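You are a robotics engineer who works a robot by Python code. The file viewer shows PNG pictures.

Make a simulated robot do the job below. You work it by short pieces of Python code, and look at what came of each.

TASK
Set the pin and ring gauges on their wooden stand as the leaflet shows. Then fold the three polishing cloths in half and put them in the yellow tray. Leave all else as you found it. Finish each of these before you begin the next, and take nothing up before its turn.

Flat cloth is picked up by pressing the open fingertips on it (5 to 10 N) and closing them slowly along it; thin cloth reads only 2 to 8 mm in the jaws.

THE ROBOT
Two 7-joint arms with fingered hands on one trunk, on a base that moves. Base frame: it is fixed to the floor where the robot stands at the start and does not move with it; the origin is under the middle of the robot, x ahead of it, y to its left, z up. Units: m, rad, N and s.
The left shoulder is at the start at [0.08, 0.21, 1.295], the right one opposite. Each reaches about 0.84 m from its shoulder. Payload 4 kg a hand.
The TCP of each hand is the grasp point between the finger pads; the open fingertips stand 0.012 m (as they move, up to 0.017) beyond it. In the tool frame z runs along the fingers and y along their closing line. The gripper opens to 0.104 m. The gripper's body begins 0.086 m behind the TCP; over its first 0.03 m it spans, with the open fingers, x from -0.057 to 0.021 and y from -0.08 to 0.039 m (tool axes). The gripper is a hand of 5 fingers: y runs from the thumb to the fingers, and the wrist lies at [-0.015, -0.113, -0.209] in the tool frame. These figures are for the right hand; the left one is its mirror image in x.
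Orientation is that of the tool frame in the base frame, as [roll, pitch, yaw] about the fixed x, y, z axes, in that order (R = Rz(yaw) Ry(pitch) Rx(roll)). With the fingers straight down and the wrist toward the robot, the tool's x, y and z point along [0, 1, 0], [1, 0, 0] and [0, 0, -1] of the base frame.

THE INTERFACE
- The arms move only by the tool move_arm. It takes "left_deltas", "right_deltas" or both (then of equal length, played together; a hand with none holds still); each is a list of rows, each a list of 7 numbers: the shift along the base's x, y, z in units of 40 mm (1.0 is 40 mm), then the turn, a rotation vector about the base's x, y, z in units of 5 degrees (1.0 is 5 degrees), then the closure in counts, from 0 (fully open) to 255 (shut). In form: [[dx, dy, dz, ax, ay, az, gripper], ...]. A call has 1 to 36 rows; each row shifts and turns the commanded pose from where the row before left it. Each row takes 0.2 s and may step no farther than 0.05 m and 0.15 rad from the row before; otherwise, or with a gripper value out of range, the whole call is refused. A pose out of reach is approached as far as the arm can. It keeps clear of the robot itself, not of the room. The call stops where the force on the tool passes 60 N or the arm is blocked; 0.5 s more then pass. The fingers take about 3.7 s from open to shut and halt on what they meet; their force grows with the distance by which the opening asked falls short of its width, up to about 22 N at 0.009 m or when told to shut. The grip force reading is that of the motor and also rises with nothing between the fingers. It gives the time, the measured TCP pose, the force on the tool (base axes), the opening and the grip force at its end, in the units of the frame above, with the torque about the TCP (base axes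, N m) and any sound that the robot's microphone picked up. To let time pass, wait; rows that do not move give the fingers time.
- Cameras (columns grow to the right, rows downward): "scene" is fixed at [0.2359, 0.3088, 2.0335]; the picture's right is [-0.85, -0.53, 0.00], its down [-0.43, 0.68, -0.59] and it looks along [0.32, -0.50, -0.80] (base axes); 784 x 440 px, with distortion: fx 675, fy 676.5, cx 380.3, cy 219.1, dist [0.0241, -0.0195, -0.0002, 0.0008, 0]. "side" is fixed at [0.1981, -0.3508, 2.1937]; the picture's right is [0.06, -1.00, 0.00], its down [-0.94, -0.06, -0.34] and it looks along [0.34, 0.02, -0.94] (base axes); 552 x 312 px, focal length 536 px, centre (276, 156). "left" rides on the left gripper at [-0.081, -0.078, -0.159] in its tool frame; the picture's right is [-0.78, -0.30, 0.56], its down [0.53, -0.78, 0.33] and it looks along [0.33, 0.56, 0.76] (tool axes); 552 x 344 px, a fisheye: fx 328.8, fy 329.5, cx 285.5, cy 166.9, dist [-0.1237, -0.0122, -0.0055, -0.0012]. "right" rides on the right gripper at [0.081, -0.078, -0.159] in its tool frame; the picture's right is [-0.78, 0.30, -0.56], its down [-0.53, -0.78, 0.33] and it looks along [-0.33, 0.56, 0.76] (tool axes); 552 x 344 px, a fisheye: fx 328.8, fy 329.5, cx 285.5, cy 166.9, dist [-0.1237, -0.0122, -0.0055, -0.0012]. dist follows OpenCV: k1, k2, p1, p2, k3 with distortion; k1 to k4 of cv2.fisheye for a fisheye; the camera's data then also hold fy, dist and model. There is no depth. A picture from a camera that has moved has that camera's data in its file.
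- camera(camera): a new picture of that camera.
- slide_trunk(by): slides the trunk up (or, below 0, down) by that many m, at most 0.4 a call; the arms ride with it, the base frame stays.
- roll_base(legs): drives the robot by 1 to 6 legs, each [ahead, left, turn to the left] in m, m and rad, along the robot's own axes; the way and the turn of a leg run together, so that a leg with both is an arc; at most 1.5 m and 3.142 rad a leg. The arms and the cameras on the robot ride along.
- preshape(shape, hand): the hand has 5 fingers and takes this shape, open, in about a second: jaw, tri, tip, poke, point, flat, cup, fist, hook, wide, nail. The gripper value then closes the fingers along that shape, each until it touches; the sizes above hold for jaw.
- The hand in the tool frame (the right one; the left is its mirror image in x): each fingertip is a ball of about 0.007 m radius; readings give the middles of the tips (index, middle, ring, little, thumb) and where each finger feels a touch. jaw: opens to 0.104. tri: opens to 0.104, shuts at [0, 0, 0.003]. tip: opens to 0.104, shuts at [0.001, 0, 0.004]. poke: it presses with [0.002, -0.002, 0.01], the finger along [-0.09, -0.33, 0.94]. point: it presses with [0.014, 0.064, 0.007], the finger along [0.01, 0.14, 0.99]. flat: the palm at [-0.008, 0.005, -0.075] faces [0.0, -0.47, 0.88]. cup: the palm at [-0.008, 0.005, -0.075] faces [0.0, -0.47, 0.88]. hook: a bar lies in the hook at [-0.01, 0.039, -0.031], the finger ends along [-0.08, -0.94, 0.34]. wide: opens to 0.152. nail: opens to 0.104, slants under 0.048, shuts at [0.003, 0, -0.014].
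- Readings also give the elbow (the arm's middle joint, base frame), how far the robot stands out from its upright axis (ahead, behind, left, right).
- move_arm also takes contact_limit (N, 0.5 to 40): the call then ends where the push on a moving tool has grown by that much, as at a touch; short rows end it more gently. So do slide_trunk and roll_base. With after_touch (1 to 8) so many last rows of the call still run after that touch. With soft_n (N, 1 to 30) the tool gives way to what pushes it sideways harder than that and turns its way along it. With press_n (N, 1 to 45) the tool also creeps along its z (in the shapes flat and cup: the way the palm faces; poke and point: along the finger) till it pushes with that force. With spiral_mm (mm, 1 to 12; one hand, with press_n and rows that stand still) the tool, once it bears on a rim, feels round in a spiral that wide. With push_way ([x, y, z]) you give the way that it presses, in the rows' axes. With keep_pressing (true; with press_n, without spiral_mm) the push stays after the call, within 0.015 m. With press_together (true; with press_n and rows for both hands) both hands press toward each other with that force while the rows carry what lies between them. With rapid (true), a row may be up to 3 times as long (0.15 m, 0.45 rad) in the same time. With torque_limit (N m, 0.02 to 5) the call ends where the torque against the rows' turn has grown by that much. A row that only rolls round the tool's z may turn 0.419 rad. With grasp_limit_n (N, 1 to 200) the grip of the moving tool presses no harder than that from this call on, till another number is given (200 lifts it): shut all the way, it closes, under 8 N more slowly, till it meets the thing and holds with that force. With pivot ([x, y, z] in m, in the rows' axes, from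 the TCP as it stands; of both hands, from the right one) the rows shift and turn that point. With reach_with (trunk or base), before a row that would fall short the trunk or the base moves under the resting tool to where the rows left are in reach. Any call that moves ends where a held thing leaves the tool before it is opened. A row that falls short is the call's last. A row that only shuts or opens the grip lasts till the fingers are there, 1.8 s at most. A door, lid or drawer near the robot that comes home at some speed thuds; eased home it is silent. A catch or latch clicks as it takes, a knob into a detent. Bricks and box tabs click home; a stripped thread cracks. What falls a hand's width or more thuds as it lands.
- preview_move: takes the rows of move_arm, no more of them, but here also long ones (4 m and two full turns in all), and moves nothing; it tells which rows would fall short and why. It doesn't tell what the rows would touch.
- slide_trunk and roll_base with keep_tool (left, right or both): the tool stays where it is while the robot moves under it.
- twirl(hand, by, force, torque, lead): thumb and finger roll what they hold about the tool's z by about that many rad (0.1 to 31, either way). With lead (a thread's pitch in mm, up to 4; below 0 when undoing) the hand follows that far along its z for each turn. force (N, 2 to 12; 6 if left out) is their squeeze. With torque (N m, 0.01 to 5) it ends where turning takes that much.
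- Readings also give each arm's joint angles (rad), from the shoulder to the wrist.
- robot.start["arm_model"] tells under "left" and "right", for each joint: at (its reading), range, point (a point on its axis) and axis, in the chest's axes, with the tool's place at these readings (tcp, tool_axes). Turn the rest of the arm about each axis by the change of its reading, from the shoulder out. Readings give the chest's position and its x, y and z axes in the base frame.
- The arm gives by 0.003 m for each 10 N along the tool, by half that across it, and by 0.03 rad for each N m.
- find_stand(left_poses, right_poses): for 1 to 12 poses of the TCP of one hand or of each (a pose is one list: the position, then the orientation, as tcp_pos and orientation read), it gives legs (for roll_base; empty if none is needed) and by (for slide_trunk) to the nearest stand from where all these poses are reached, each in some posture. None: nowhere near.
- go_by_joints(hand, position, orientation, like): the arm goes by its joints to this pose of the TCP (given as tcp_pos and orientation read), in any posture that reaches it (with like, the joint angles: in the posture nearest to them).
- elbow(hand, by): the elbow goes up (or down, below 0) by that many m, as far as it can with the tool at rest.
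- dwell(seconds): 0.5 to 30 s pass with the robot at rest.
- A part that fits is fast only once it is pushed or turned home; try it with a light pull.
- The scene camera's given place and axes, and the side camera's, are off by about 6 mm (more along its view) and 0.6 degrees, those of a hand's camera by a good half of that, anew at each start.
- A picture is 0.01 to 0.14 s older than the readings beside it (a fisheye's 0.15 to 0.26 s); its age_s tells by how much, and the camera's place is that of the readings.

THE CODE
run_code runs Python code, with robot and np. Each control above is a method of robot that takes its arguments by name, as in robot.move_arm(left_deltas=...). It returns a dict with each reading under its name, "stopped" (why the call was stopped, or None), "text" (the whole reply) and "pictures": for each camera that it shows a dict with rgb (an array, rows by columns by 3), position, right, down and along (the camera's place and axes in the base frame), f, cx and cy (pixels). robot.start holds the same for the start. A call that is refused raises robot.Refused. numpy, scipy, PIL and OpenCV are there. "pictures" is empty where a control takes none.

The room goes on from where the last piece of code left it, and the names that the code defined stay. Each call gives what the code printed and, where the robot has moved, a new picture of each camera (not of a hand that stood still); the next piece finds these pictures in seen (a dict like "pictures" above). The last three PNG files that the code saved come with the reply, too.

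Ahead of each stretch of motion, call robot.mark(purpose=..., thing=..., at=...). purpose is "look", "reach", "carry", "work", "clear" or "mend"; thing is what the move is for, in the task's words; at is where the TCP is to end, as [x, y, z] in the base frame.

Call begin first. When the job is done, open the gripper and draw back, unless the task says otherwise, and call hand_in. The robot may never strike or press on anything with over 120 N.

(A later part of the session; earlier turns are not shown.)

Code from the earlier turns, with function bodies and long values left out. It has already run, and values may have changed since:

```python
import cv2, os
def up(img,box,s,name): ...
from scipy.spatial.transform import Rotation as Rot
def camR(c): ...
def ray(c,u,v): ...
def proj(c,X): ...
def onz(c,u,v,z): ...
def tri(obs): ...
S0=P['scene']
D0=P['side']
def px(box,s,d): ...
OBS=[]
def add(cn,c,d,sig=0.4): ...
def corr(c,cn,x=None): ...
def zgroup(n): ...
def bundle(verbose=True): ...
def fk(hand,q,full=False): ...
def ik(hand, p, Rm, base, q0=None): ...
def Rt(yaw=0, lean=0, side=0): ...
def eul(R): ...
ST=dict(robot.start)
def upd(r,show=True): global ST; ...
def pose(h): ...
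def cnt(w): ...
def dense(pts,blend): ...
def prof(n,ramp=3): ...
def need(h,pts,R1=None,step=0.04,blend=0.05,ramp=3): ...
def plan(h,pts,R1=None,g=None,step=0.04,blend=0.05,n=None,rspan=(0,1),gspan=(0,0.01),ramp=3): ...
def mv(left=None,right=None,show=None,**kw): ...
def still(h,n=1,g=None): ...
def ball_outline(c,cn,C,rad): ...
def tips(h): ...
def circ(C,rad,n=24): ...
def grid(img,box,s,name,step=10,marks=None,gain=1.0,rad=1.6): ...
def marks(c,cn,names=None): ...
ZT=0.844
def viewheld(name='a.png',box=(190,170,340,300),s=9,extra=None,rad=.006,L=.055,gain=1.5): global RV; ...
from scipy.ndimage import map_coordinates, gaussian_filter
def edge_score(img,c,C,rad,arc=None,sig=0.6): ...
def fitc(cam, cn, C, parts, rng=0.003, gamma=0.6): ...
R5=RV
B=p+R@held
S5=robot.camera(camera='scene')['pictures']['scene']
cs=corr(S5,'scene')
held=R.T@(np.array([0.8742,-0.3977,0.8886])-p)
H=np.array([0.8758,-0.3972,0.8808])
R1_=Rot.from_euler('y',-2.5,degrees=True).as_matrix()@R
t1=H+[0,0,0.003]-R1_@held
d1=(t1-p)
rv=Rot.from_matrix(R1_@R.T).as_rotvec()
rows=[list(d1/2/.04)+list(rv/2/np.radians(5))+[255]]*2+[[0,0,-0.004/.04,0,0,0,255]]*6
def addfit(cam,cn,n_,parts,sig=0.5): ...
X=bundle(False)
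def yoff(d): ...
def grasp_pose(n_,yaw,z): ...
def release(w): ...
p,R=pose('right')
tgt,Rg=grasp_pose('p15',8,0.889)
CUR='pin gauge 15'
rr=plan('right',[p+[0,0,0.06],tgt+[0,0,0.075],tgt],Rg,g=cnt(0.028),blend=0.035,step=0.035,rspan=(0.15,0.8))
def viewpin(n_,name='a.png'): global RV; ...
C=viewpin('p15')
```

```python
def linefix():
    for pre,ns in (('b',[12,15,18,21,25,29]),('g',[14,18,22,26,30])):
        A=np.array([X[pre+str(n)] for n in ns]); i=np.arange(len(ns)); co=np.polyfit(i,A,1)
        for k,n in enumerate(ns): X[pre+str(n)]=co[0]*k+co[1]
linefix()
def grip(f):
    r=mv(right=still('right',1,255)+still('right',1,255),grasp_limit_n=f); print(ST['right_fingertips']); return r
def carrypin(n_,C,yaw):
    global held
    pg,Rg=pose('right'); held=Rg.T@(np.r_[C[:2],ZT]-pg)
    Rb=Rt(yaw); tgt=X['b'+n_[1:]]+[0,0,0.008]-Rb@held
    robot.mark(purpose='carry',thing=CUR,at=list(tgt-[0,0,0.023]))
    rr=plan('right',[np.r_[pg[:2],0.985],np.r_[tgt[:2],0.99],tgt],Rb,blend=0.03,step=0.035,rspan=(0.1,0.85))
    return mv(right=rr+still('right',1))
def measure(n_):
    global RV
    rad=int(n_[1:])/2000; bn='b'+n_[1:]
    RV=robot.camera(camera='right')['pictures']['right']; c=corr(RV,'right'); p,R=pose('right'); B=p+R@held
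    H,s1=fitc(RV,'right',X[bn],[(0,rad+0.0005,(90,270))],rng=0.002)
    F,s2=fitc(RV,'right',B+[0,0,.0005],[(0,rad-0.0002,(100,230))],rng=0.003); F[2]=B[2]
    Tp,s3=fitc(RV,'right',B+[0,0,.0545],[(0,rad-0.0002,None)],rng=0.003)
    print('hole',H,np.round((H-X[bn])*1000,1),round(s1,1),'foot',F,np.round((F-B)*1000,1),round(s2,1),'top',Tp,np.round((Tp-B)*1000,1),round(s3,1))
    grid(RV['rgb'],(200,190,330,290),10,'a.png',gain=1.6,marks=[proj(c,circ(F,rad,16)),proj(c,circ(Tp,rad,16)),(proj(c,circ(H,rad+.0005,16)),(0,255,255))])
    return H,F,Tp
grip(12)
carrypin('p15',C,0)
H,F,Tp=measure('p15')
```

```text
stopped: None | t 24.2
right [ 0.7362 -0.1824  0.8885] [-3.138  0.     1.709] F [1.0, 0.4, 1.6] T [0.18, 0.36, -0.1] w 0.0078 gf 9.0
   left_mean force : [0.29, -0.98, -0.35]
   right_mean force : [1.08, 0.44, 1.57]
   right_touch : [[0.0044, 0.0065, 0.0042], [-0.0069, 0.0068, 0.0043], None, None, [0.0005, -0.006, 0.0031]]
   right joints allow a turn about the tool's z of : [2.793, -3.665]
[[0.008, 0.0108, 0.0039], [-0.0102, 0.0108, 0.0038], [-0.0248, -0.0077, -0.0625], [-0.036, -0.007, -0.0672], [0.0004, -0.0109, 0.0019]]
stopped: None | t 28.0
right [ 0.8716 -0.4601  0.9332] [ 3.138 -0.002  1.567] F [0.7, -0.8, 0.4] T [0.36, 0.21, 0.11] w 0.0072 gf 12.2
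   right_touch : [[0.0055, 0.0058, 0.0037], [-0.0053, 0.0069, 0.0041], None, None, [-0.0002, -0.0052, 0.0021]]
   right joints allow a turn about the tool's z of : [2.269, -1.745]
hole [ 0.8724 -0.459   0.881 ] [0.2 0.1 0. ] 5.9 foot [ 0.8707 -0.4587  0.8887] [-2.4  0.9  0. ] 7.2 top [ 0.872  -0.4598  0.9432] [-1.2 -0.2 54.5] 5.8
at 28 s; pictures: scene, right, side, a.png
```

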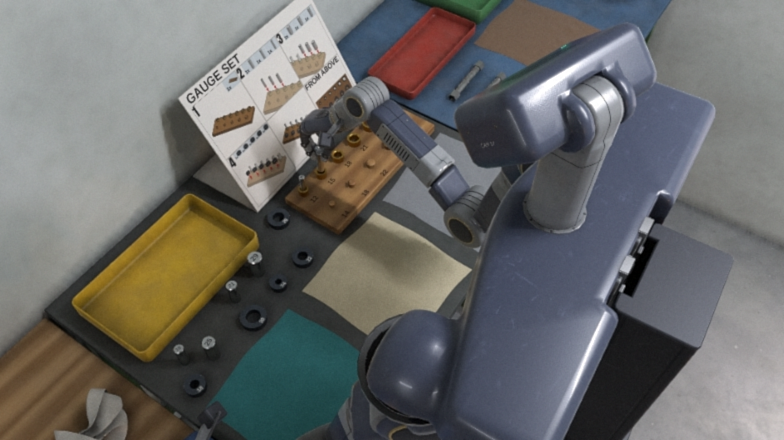

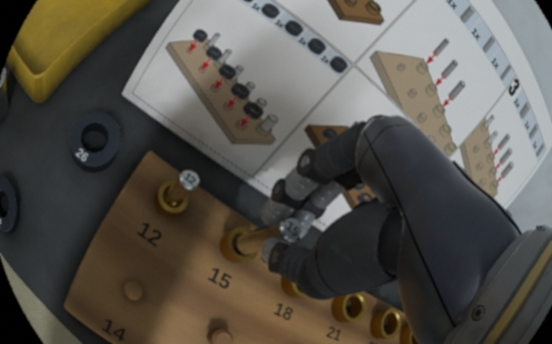

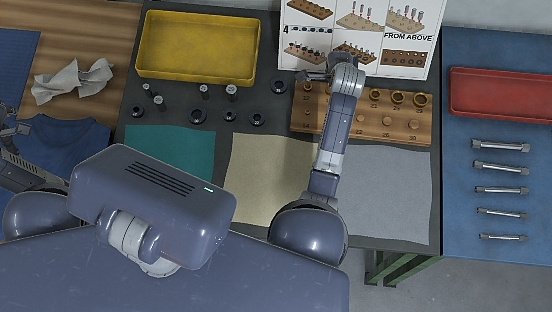

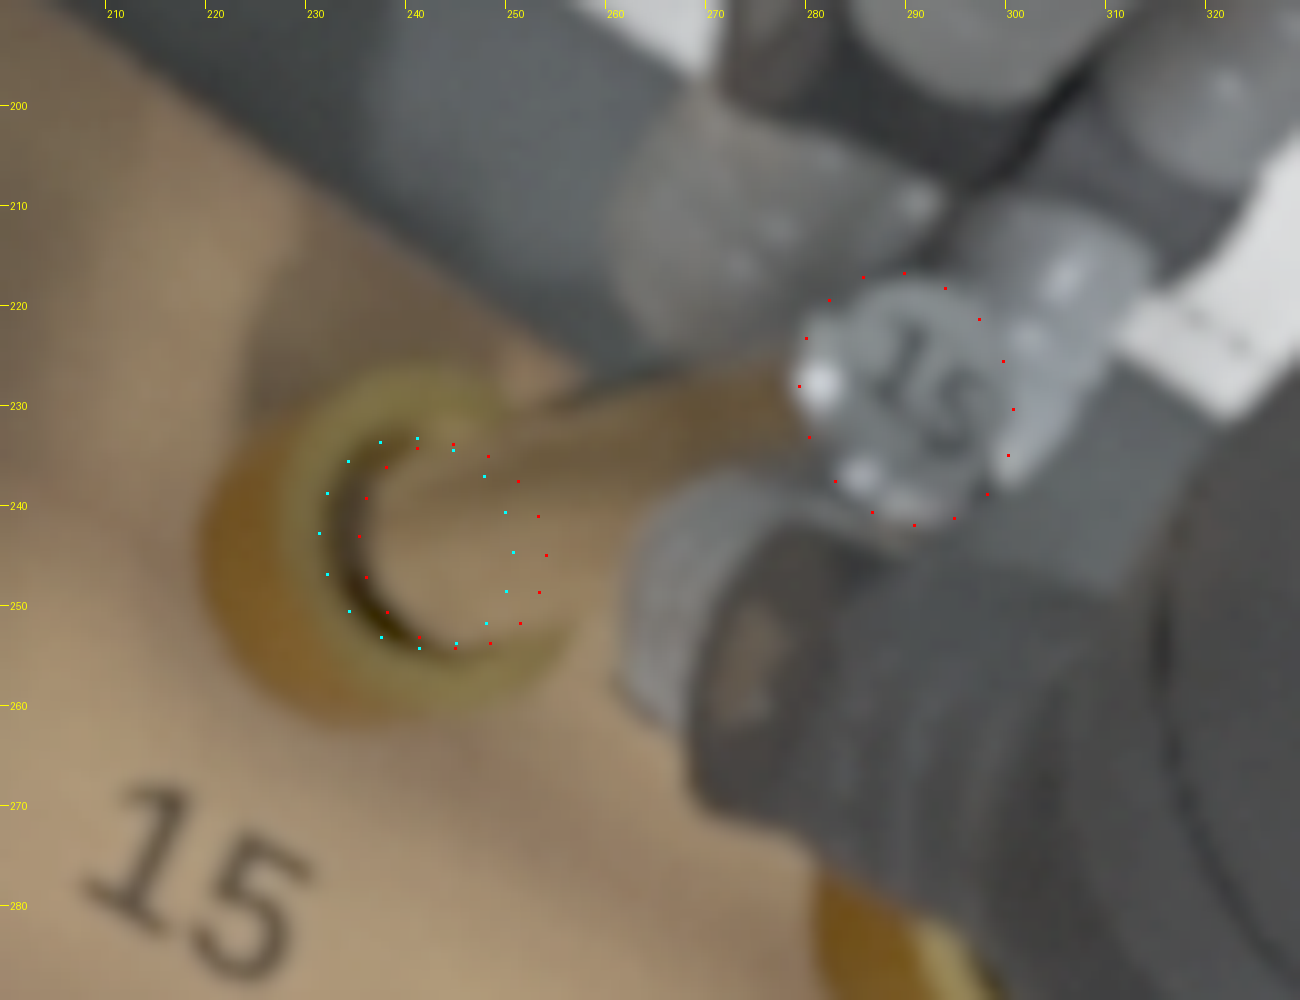

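```python
def insert(H,F,tilt=(0,0),depth=0.019):
    global held
    p,R=pose('right'); held=R.T@(np.array(F)-p)
    R1_=Rot.from_rotvec([tilt[0],tilt[1],0],degrees=True).as_matrix()@R
    t1=np.array(H)+[0,0,0.003]-R1_@held
    d1=t1-p; rv=Rot.from_matrix(R1_@R.T).as_rotvec()
    k=5
    rows=[list(d1/2/.04)+list(rv/2/np.radians(5))+[255]]*2+[[0,0,-(depth+.003)/k/.04,0,0,0,255]]*k
    r=mv(right=rows,contact_limit=6)
    p,R=pose('right'); print('foot',p+R@held); return p+R@held
f_=insert([0.872,-0.4593,0.881],F,(0,-1))
viewheld(rad=.0075,extra=[circ(X['b15'],.008)])
```

```text
stopped: None | t 29.8
right [ 0.8727 -0.4607  0.9095] [ 3.117 -0.003  1.567] F [0.9, -0.1, 4.7] T [0.05, 0.12, -0.04] w 0.0068 gf 11.7
   right_touch : [[0.0054, 0.0057, 0.0042], [-0.0051, 0.0076, 0.005], None, None, [0.0006, -0.0068, 0.003]]
   right joints allow a turn about the tool's z of : [2.269, -1.745]
foot [ 0.8728 -0.4592  0.865 ]
at 30 s; pictures: scene, right, side, a.png
```

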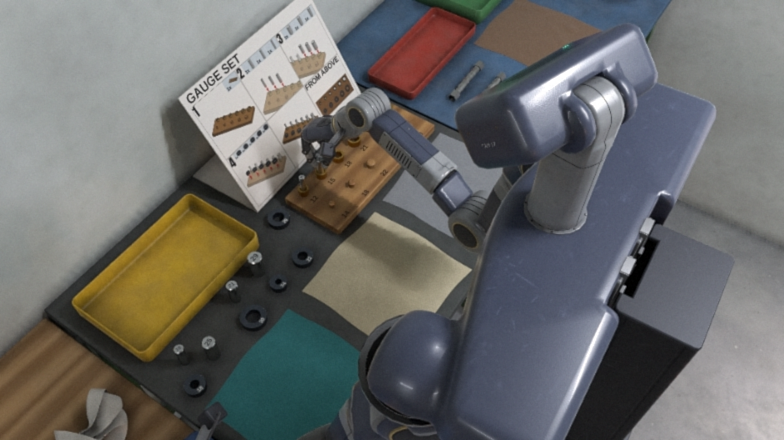

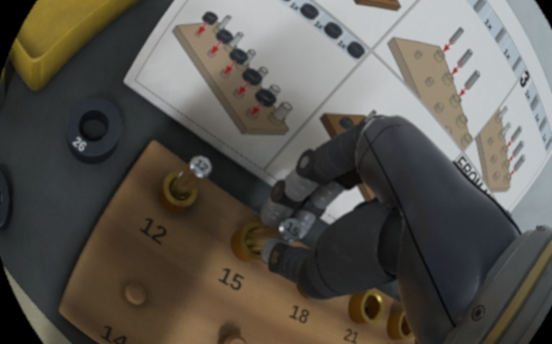

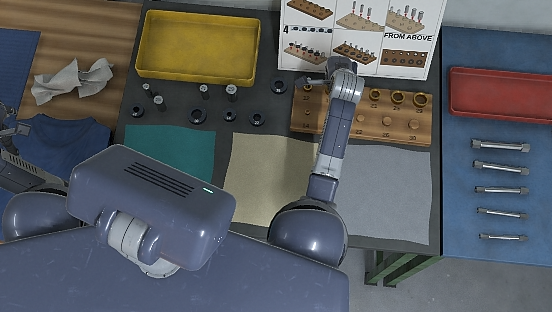

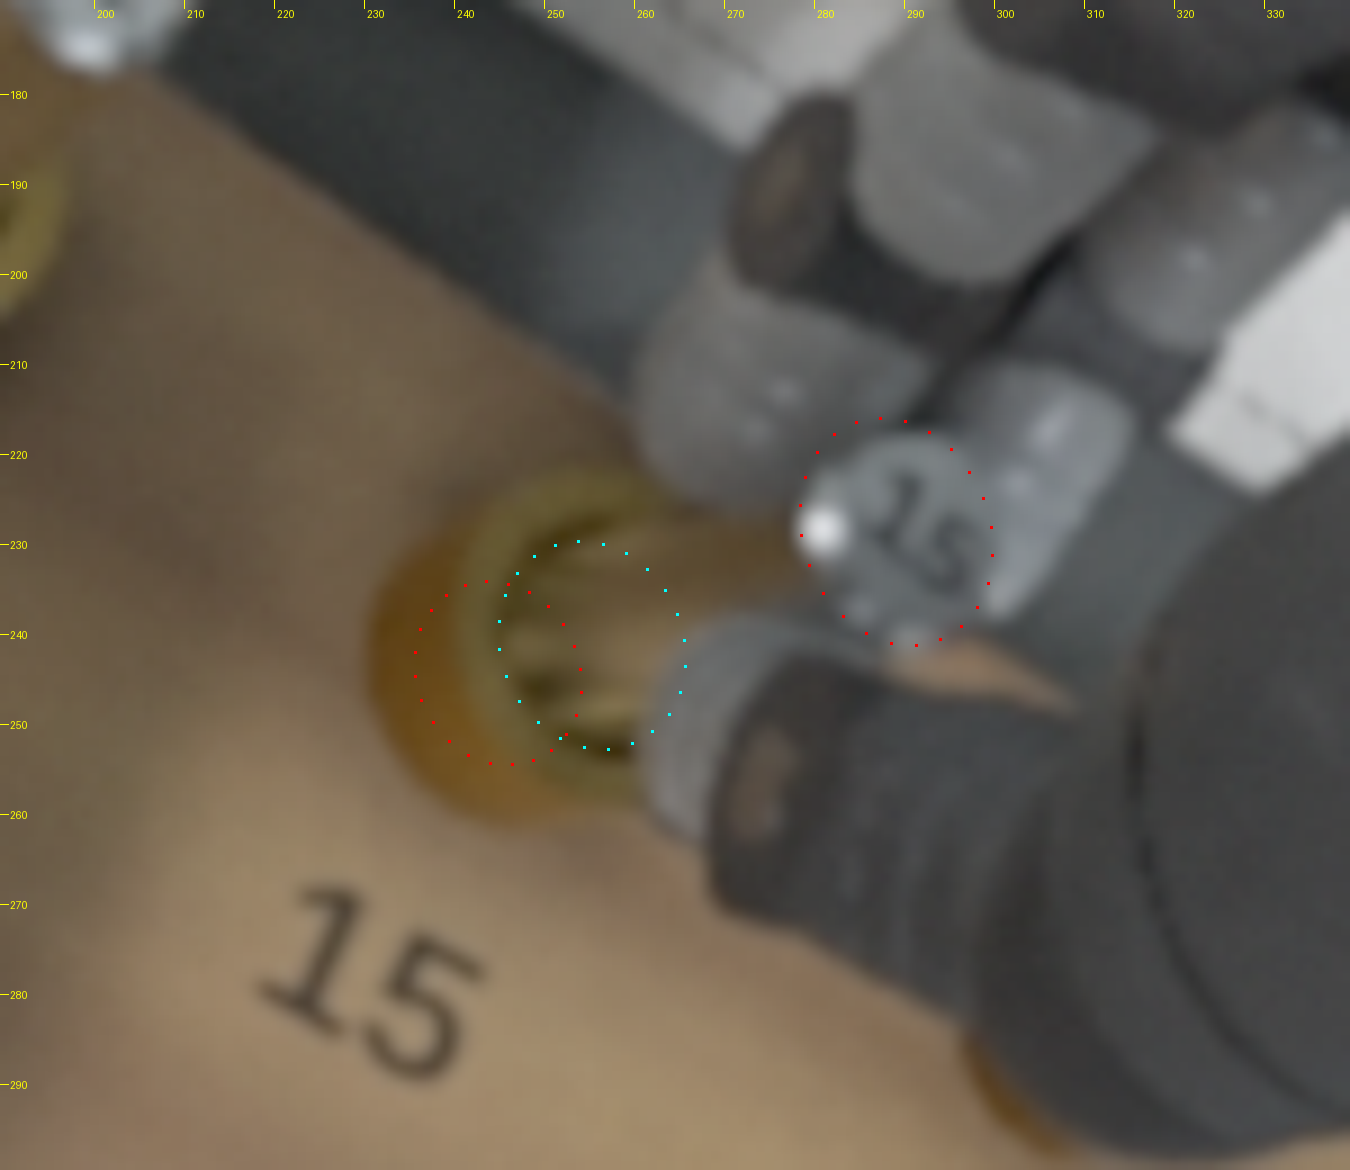

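```python
def nextpin(n_,yaw,wrel,w,z=0.889,top=0.972):
    global CUR
    release(wrel)
    p,R=pose('right')
    tgt,Rg=grasp_pose(n_,yaw,z)
    CUR=('pin' if n_[0]=='p' else 'ring')+' gauge '+n_[1:]
    robot.mark(purpose='reach',thing=CUR,at=list(tgt))
    rr=plan('right',[np.r_[p[:2],top+0.005],np.r_[tgt[:2],top],tgt],Rg,g=cnt(w),blend=0.035,step=0.04,rspan=(0.1,0.85),gspan=(0.2,0.3))
    t=robot.preview_move(right_deltas=rr)['text']
    if not t.startswith('every row'): print(t); return
    r=mv(right=rr+still('right',1,rr[-1][6])); print(tgt)
nextpin('p18',12,0.028,0.031)
C=viewpin('p18')
```

```text
stopped: None | t 36.7
right [0.838  0.0392 0.8844] [3.14  0.005 1.78 ] F [-0.3, 0.6, 0.8] T [0.06, 0.01, -0.13] w 0.0304 gf 0.0
   right joints allow a turn about the tool's z of : [0.349, -1.047]
[0.8392 0.0385 0.889 ]
fit [0.8407 0.0385 0.8986] model [0.8401 0.0383 0.8986] in tool [-0.0013  0.0025 -0.0142] want [-0.0004, np.float64(0.0009)]
at 37 s; pictures: scene, right, side, a.png
```

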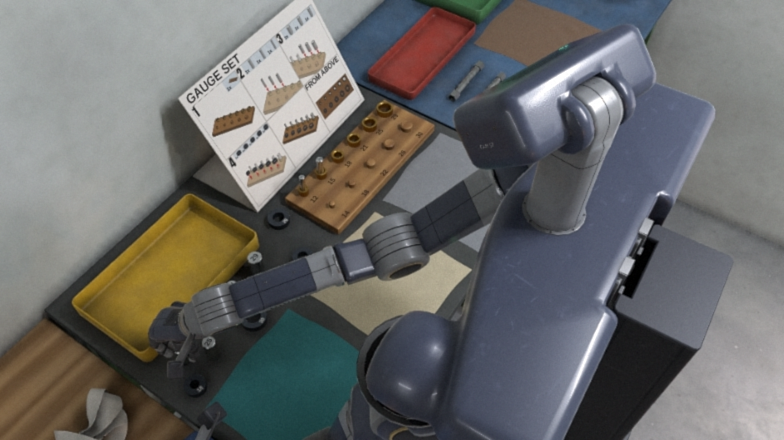

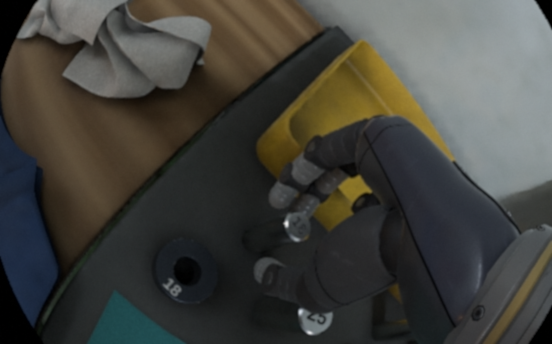

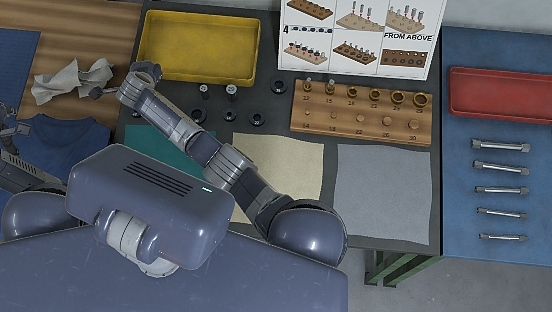

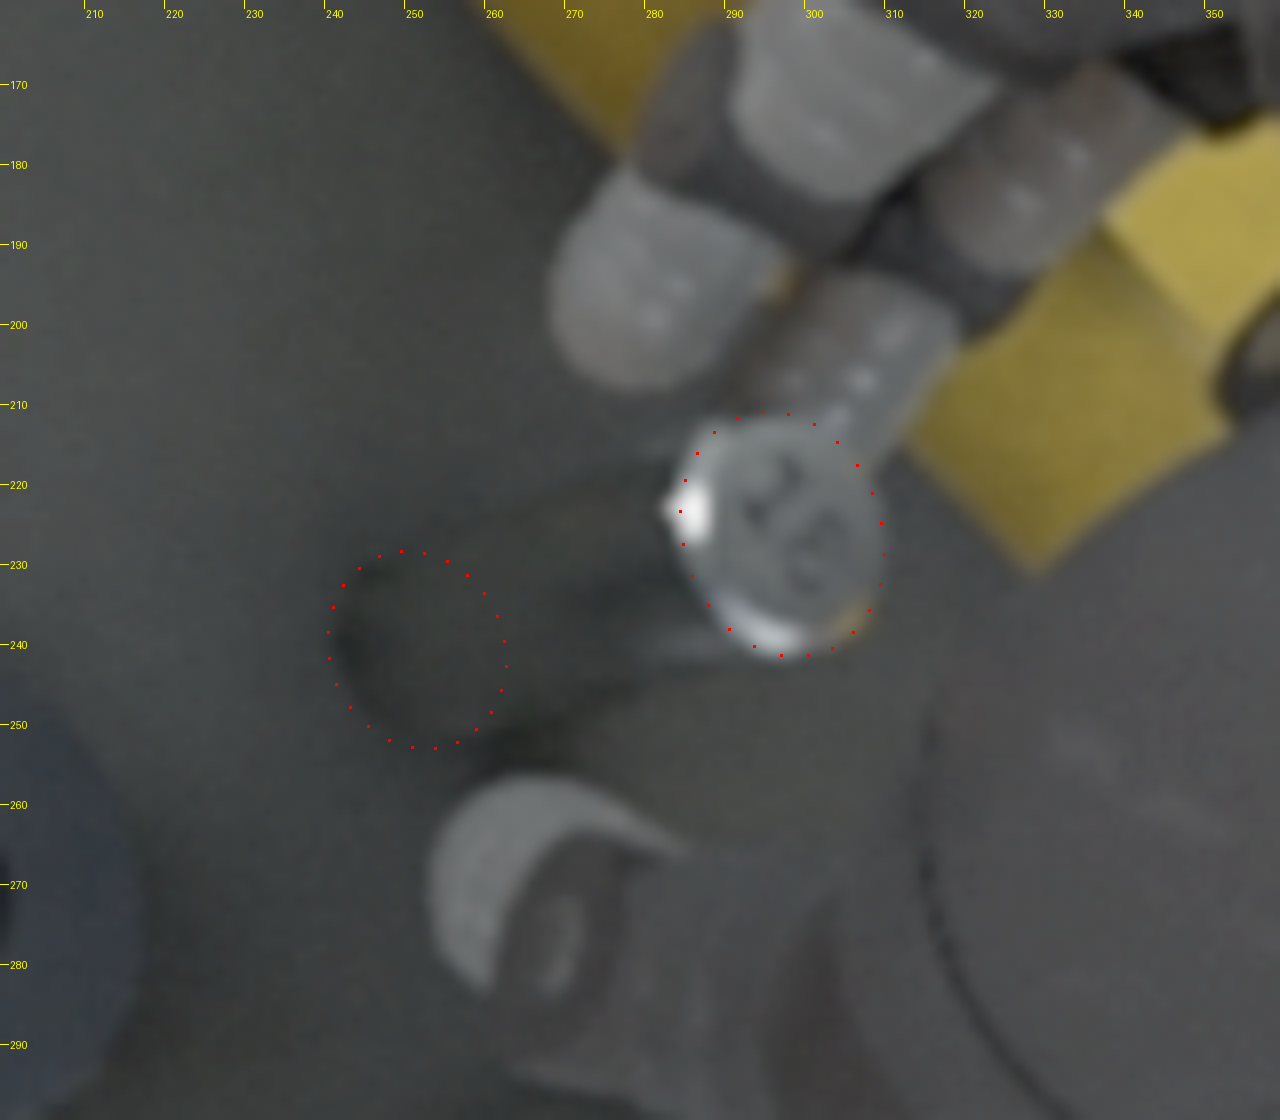

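```python
def grip(f,C=None,d=None):
    rows=[]
    if C is not None:
        p,R=pose('right'); e=R.T@(C-p)-[-0.0004,yoff(d),0]; e[2]=0
        if np.linalg.norm(e)>0.0008: rows=[list(R@e/.04)+[0,0,0,cnt(d+0.006)]]
    r=mv(right=rows+still('right',2,255),grasp_limit_n=f); print(ST['right_fingertips']); return r
grip(14,C,.018)
carrypin('p18',C,-5)
H,F,Tp=measure('p18')
```

```text
stopped: None | t 38.7
right [0.8401 0.0383 0.8851] [3.14  0.005 1.78 ] F [0.7, 0.1, 1.2] T [-0.01, -0.03, -0.02] w 0.01 gf 10.2
   left_mean force : [0.15, -0.9, 0.01]
   right_mean force : [0.4, -0.03, 0.94]
   right_touch : [[0.0068, 0.0081, 0.0044], [-0.0044, 0.0081, 0.0046], None, None, [0.0006, -0.008, 0.0028]]
   right joints allow a turn about the tool's z of : [0.349, -1.047]
[[0.0089, 0.0121, 0.0036], [-0.0086, 0.0115, 0.004], [-0.0247, -0.0064, -0.063], [-0.036, -0.0085, -0.0678], [-0.0002, -0.0132, 0.0028]]
stopped: None | t 44.3
right [ 0.8677 -0.5205  0.9302] [-3.138 -0.007  1.485] F [-0.6, 0.2, 0.6] T [-0.01, -0.03, -0.08] w 0.0097 gf 13.7
   right_touch : [[0.0061, 0.0077, 0.0038], [-0.0062, 0.0083, 0.0043], None, None, [-0.0005, -0.007, 0.0035]]
   right joints allow a turn about the tool's z of : [2.269, -1.571]
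hole [ 0.87   -0.5225  0.8809] [ 1.9 -1.8  0. ] 5.7 foot [ 0.8669 -0.5183  0.8891] [-1.2  1.7  0. ] 6.3 top [ 0.8671 -0.5198  0.9436] [-1.1  0.2 54.5] 5.2
at 44 s; pictures: scene, right, side, a.png
```

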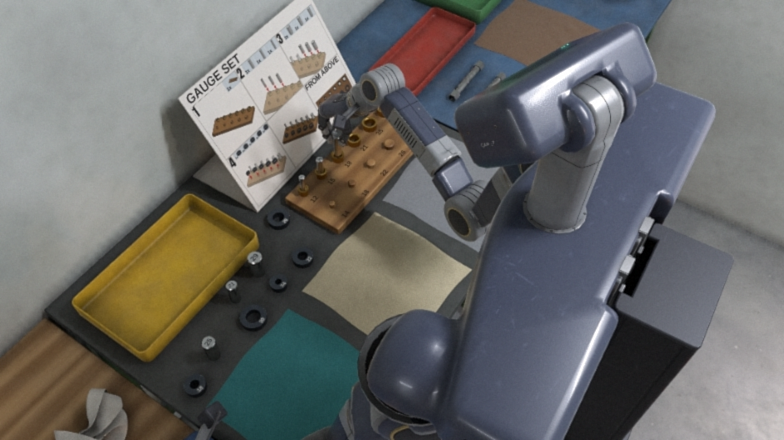

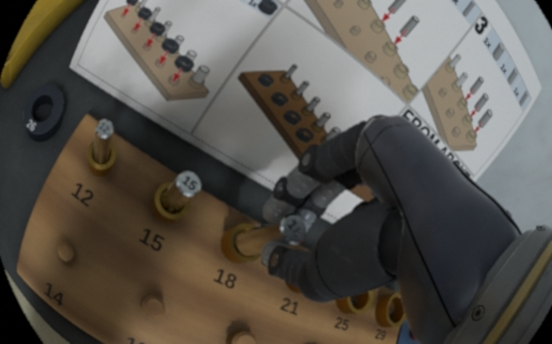

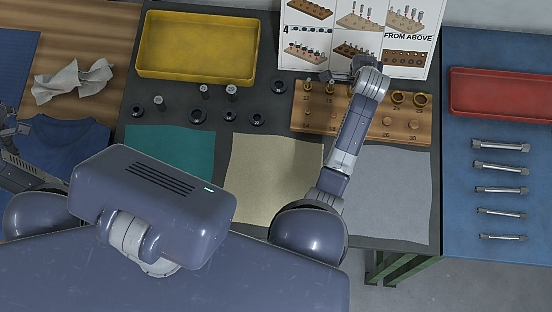

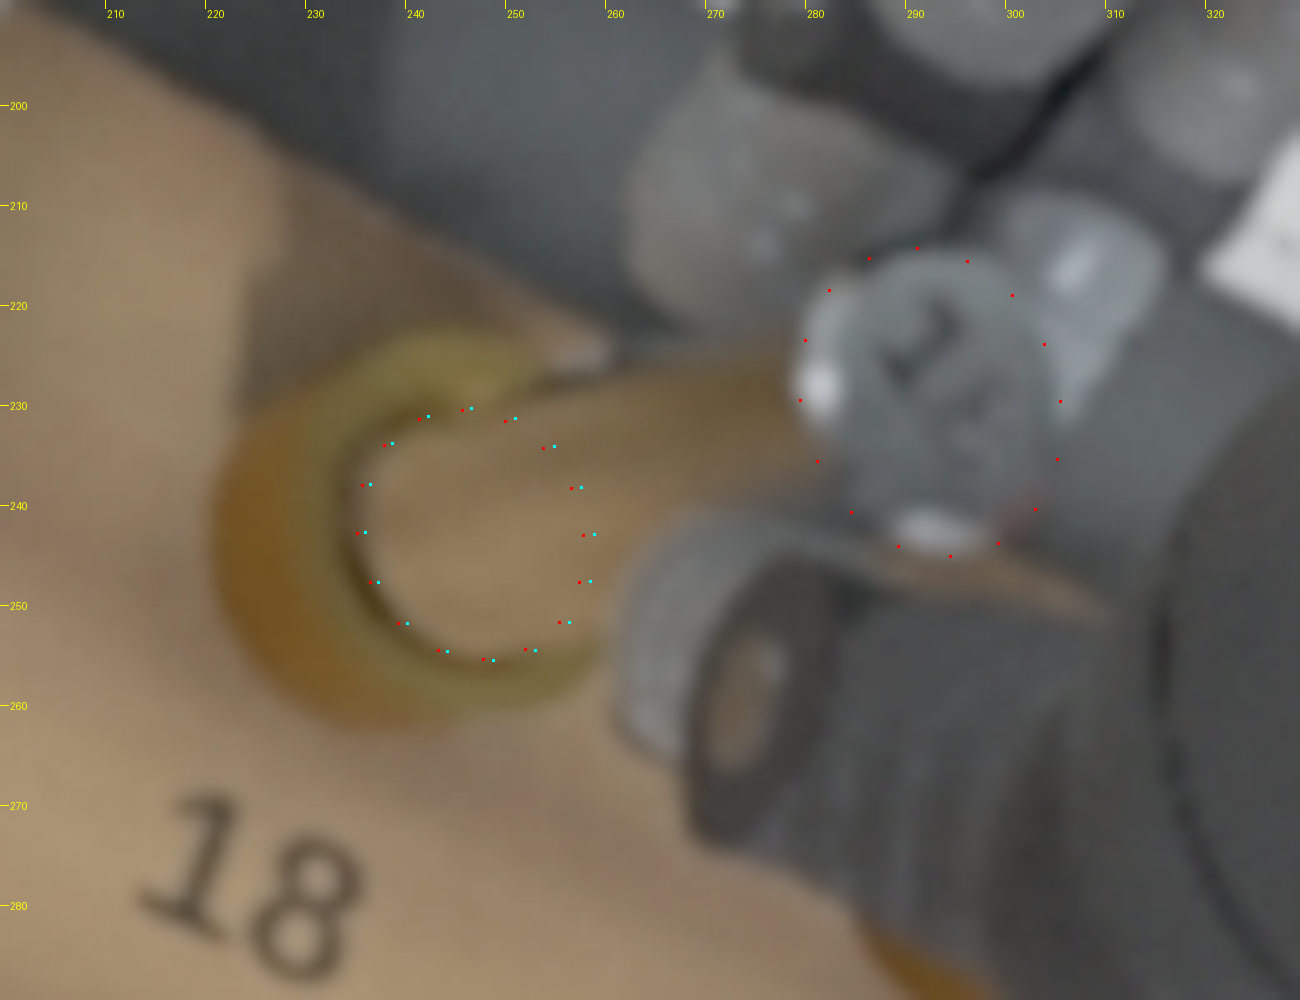

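```python
for n_ in ('b12','b15','b18'):
    rad=int(n_[1:])/2000
    for dr in (0.005,0.0055,0.006):
        H_,s=fitc(RV,'right',X[n_],[(-0.015,rad+dr,(70,220)),(0,rad+dr,(30,120)),(0,rad+dr,(215,290))],rng=0.002)
        print(n_,dr,H_,np.round((H_-X[n_])*1000,1),round(s,1))
```

```text
b12 0.005 [ 0.8779 -0.3974  0.881 ] [1.7 0.1 0. ] 14.7
b12 0.0055 [ 0.8782 -0.3971  0.881 ] [1.9 0.3 0. ] 16.0
b12 0.006 [ 0.8784 -0.3971  0.881 ] [2.2 0.4 0. ] 15.7
b15 0.005 [ 0.8735 -0.4588  0.881 ] [1.3 0.3 0. ] 11.0
b15 0.0055 [ 0.8741 -0.4592  0.881 ] [ 1.9 -0.1  0. ] 11.4
b15 0.006 [ 0.8743 -0.4595  0.881 ] [ 2.1 -0.4  0. ] 10.9
b18 0.005 [ 0.87   -0.5209  0.8809] [ 1.8 -0.2  0. ] 12.8
b18 0.0055 [ 0.8702 -0.5213  0.8809] [ 2.1 -0.6  0. ] 13.5
b18 0.006 [ 0.8704 -0.5216  0.8809] [ 2.2 -0.9  0. ] 12.8
at 44 s; pictures: none, as the robot has not moved
```

```python
def shift(img0,img1,box):
    x0,y0,x1,y1=box
    a=cv2.cvtColor(img0,cv2.COLOR_RGB2GRAY).astype(np.float32); b=cv2.cvtColor(img1,cv2.COLOR_RGB2GRAY).astype(np.float32)
    W=np.array([[1,0,x0],[0,1,y0]],np.float32)
    cc,W=cv2.findTransformECC(a[y0:y1,x0:x1],b,W,cv2.MOTION_TRANSLATION,(3,100,1e-5),None,3)
    return np.round(W[:,2]-[x0,y0],2),round(cc,3)
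Sn=robot.camera(camera='scene')['pictures']['scene']; Dn=robot.camera(camera='side')['pictures']['side']
print('scene stand',shift(S0['rgb'],Sn['rgb'],(315,205,360,238)),shift(S0['rgb'],Sn['rgb'],(280,196,320,222)),'tray',shift(S0['rgb'],Sn['rgb'],(60,270,130,330)))
print('side stand',shift(D0['rgb'],Dn['rgb'],(285,105,320,135)),shift(D0['rgb'],Dn['rgb'],(390,110,436,150)),'tray',shift(D0['rgb'],Dn['rgb'],(130,5,180,70)))
c=corr(RV,'right'); m=[]
for n_ in ('b12','b15','b18','b25','b29'):
    rad=int(n_[1:])/2000+.0055
    m+=[proj(c,circ(X[n_],rad)),(proj(c,circ(X[n_]-[0,0,.015],rad)),(0,255,255))]
grid(RV['rgb'],(70,110,290,280),7,'a.png',gain=1.6,marks=m)
grid(RV['rgb'],(290,260,430,344),8,'b.png',gain=1.6,marks=m)
```

```text
scene stand (array([-0.64,  0.62]), 0.823) (array([-0.09,  0.11]), 0.981) tray (array([ 0.04, -0.  ]), 0.995)
side stand (array([-0.54, -0.17]), 0.709) (array([ 0.02, -0.02]), 0.996) tray (array([ 0.02, -0.15]), 0.985)
at 44 s; pictures: a.png, b.png
```

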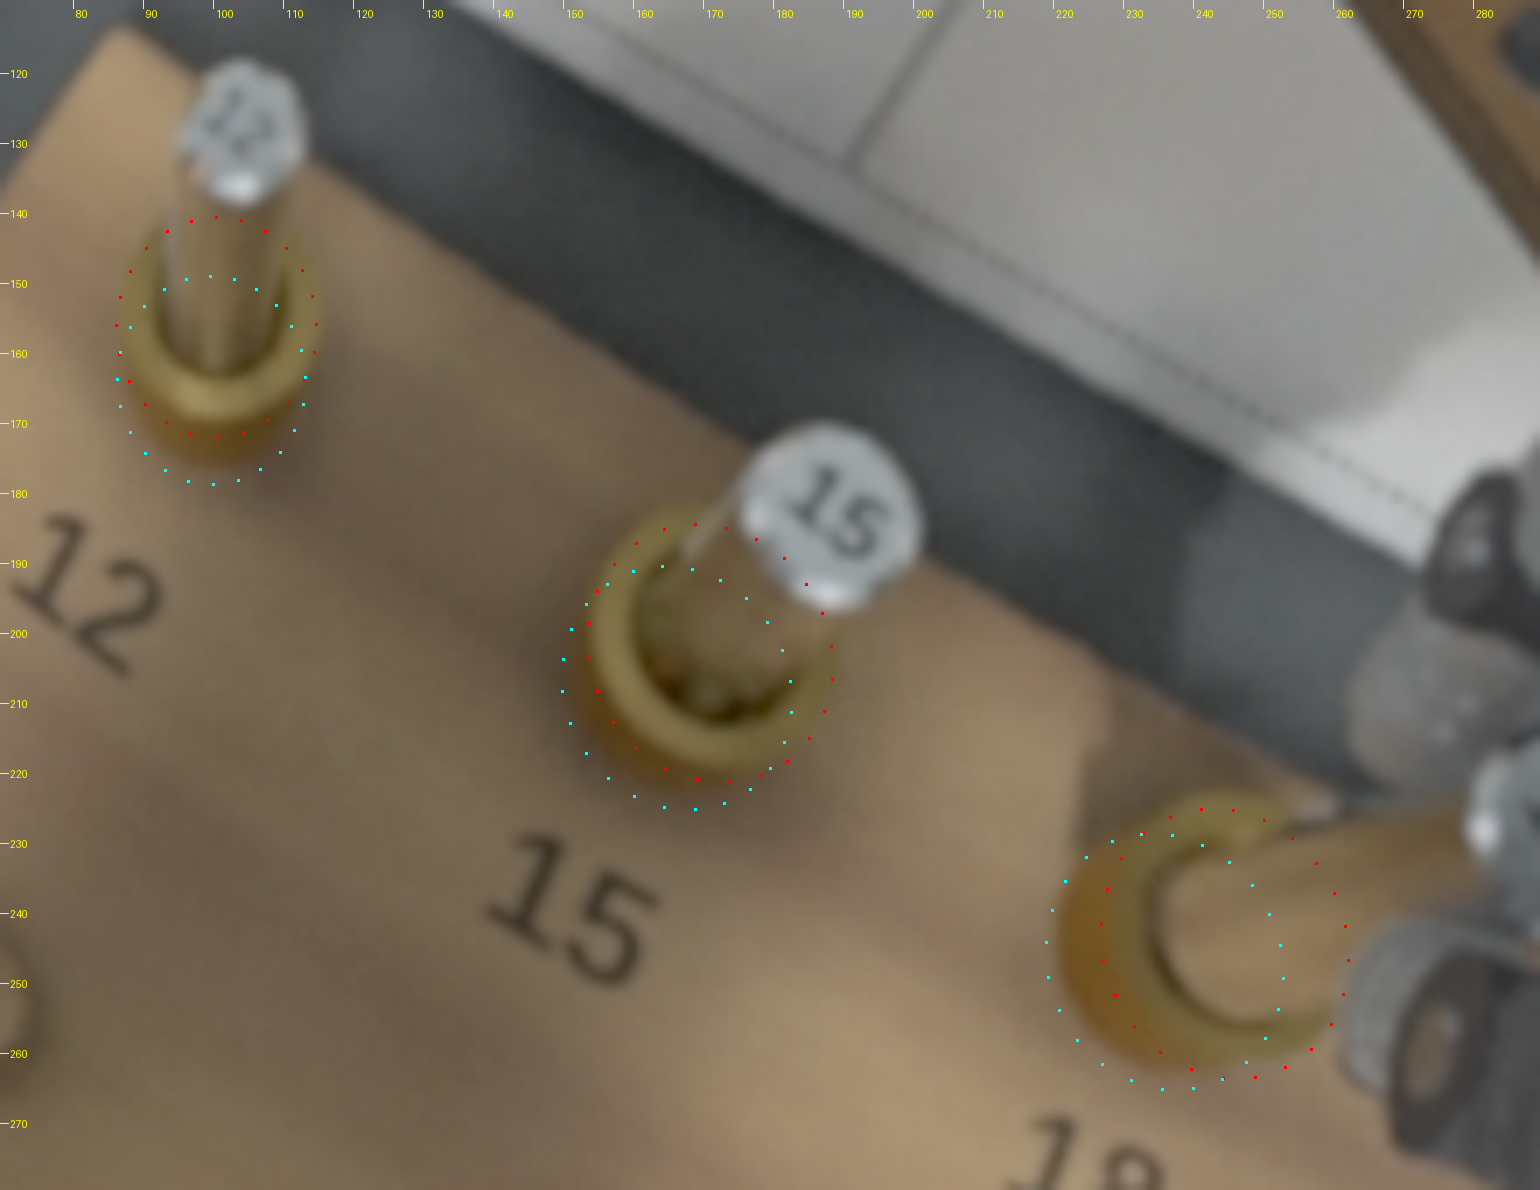

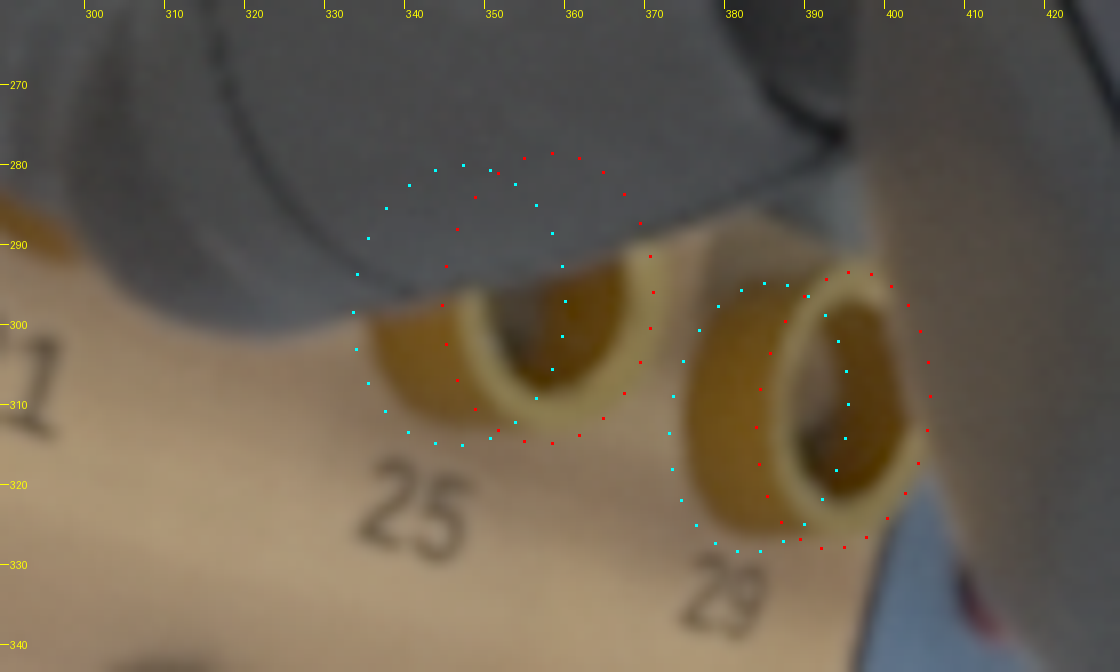

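```python
Rold=RV
r=robot.camera(camera='right'); RV=r['pictures']['right']; print(r['text'][:600]); print(RV['age_s'],Rold['age_s'],RV['position']-Rold['position'],shift(Rold['rgb'],RV['rgb'],(130,160,220,260)))
def fitbush(cam,n_):
    rad=int(n_[1:])/2000+.0055
    return fitc(cam,'right',X[n_],[(-0.015,rad,(70,220)),(0,rad,(30,120)),(0,rad,(215,290))],rng=0.003)
for n_ in ('b12','b15','b18'):
    H_,s=fitbush(RV,n_); print(n_,H_,np.round((H_-X[n_])*1000,1),round(s,1))
```

```text
taken
0.235 0.235 [0. 0. 0.] (array([-0.  ,  0.01]), 1.0)
b12 [ 0.8781 -0.3971  0.881 ] [1.9 0.3 0. ] 15.9
b15 [ 0.874  -0.4592  0.881 ] [ 1.8 -0.1  0. ] 11.4
b18 [ 0.8702 -0.5213  0.8809] [ 2.1 -0.6  0. ] 13.3
at 44 s; pictures: none, as the robot has not moved
```

```python
upd(robot.dwell(seconds=0.5),'right')
RV=robot.camera(camera='right')['pictures']['right']
print(RV['position']-Rold['position'],RV['along']-Rold['along'],shift(Rold['rgb'],RV['rgb'],(130,160,220,260)))
for n_ in ('b12','b15','b18'):
    H_,s=fitbush(RV,n_); print(n_,H_,np.round((H_-X[n_])*1000,1),round(s,1))
H,F,Tp=measure('p18')
```

```text
stopped: None | t 44.8
right [ 0.8678 -0.5204  0.9302] [-3.138 -0.007  1.485] F [-0.5, 0.5, 0.8] T [-0.05, 0.0, -0.1] w 0.0097 gf 14.4
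   left_mean force : [0.36, -0.31, 0.0]
   right_mean force : [-0.5, 0.31, 0.62]
   right_touch : [[0.0068, 0.0078, 0.004], [-0.0057, 0.008, 0.0038], None, None, [-0.0006, -0.0066, 0.0032]]
[0.0002 0.0001 0.    ] [0.0001 0.0001 0.    ] (array([0.68, 1.78]), 0.991)
b12 [ 0.8775 -0.3981  0.881 ] [ 1.2 -0.7  0. ] 15.4
b15 [ 0.8732 -0.4599  0.881 ] [ 1.  -0.8  0. ] 11.9
b18 [ 0.8696 -0.5221  0.8809] [ 1.4 -1.4  0. ] 12.8
hole [ 0.8699 -0.5226  0.8809] [ 1.8 -1.9  0. ] 6.7 foot [ 0.8669 -0.5183  0.8891] [-1.3  1.6  0. ] 7.2 top [ 0.8674 -0.5197  0.9436] [-0.9  0.2 54.5] 5.2
at 45 s; pictures: scene, side, a.png
```

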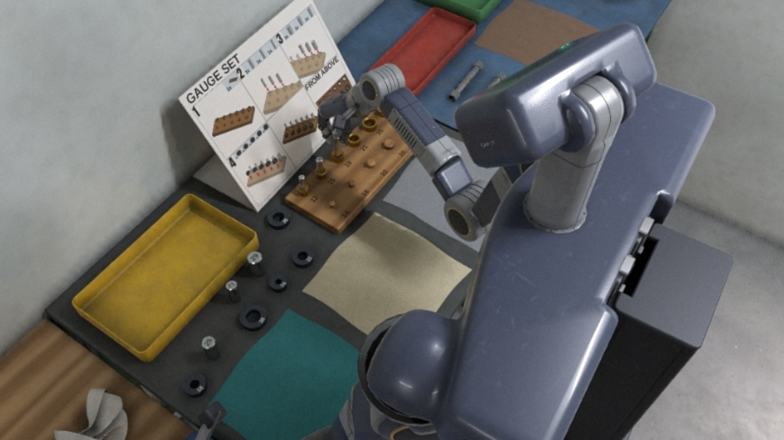

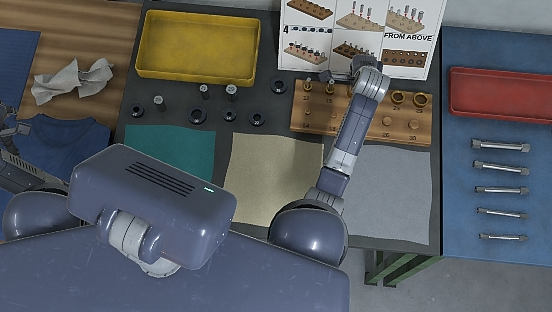

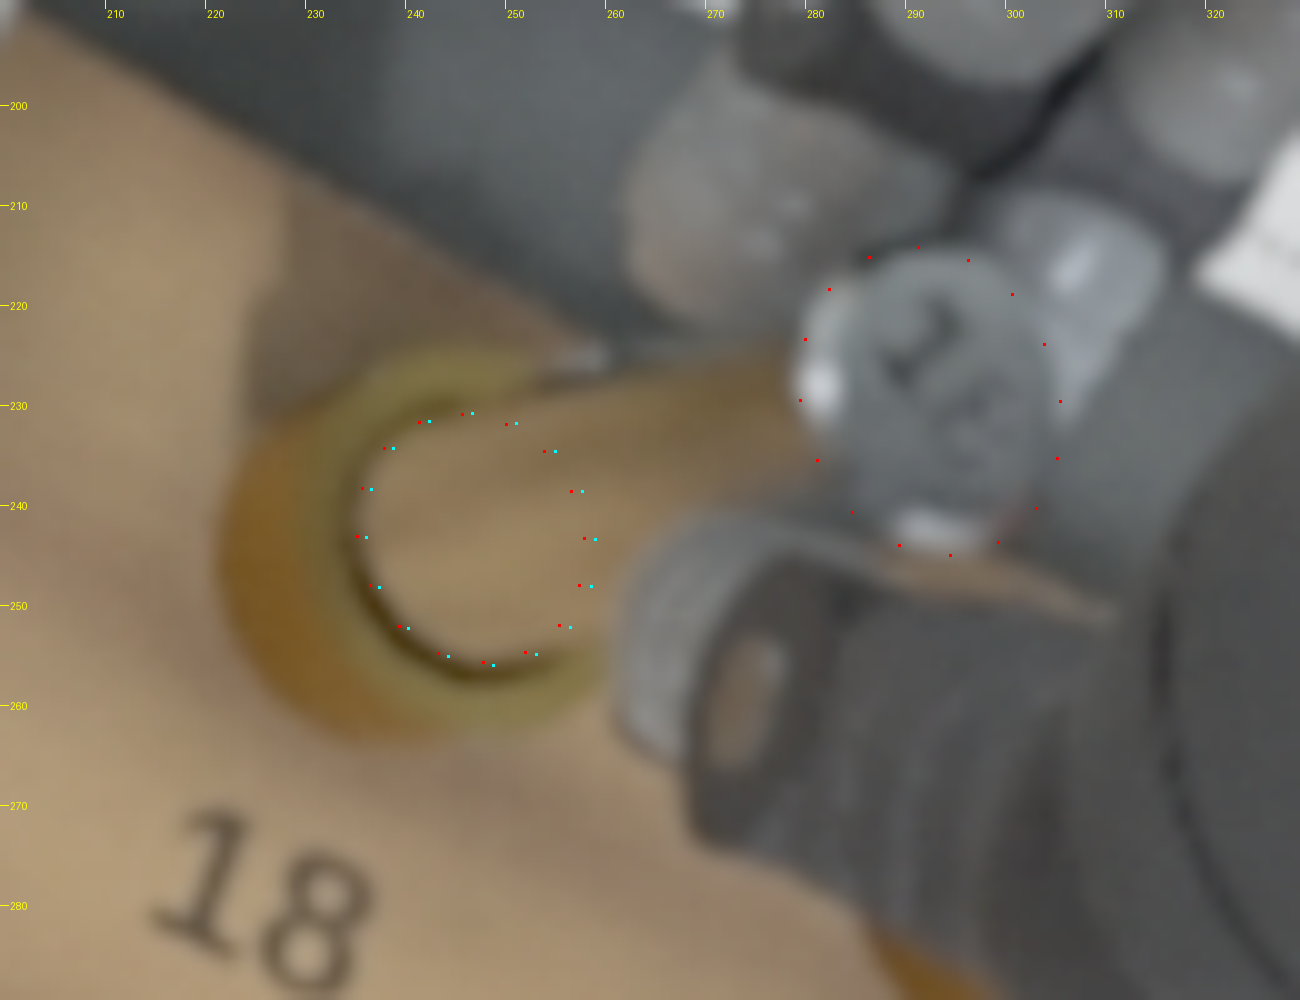

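```python
OFF={'left':np.zeros(3),'right':np.zeros(3)}   # commanded minus measured, after a press
def insert(H,F,tilt=(0,0),depth=0.018):
    global held
    p,R=pose('right'); held=R.T@(np.array(F)-p)
    R1_=Rot.from_rotvec([tilt[0],tilt[1],0],degrees=True).as_matrix()@R
    t1=np.array(H)+[0,0,0.004]-R1_@held
    d1=t1-p; rv=Rot.from_matrix(R1_@R.T).as_rotvec()
    k=5
    rows=[list(d1/2/.04)+list(rv/2/np.radians(5))+[255]]*2+[[0,0,-(depth+.004)/k/.04,0,0,0,255]]*k
    r=mv(right=rows,contact_limit=6)
    p,R=pose('right'); OFF['right']=np.array([0,0,0 if r['stopped'] else t1[2]-depth-.004-p[2]])
    print('foot',p+R@held,'off',OFF['right']); return p+R@held
f_=insert([0.8695,-0.5218,0.881],[0.8673,-0.5187,0.8891],(-1,0))
viewheld(rad=.009,extra=[circ(X['b18'],.0095)])
```

```text
stopped: None | t 46.6
right [ 0.8697 -0.5228  0.9066] [3.14  0.014 1.487] F [0.1, 0.5, 3.5] T [-0.04, 0.09, 0.12] w 0.01 gf 13.9
   right_touch : [[0.0065, 0.0076, 0.0049], [-0.0059, 0.0067, 0.0044], None, None, [0.0006, -0.0076, 0.003]]
   right joints allow a turn about the tool's z of : [2.094, -1.571]
foot [ 0.8693 -0.522   0.8655] off [ 0.      0.     -0.0025]
at 47 s; pictures: scene, right, side, a.png
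```

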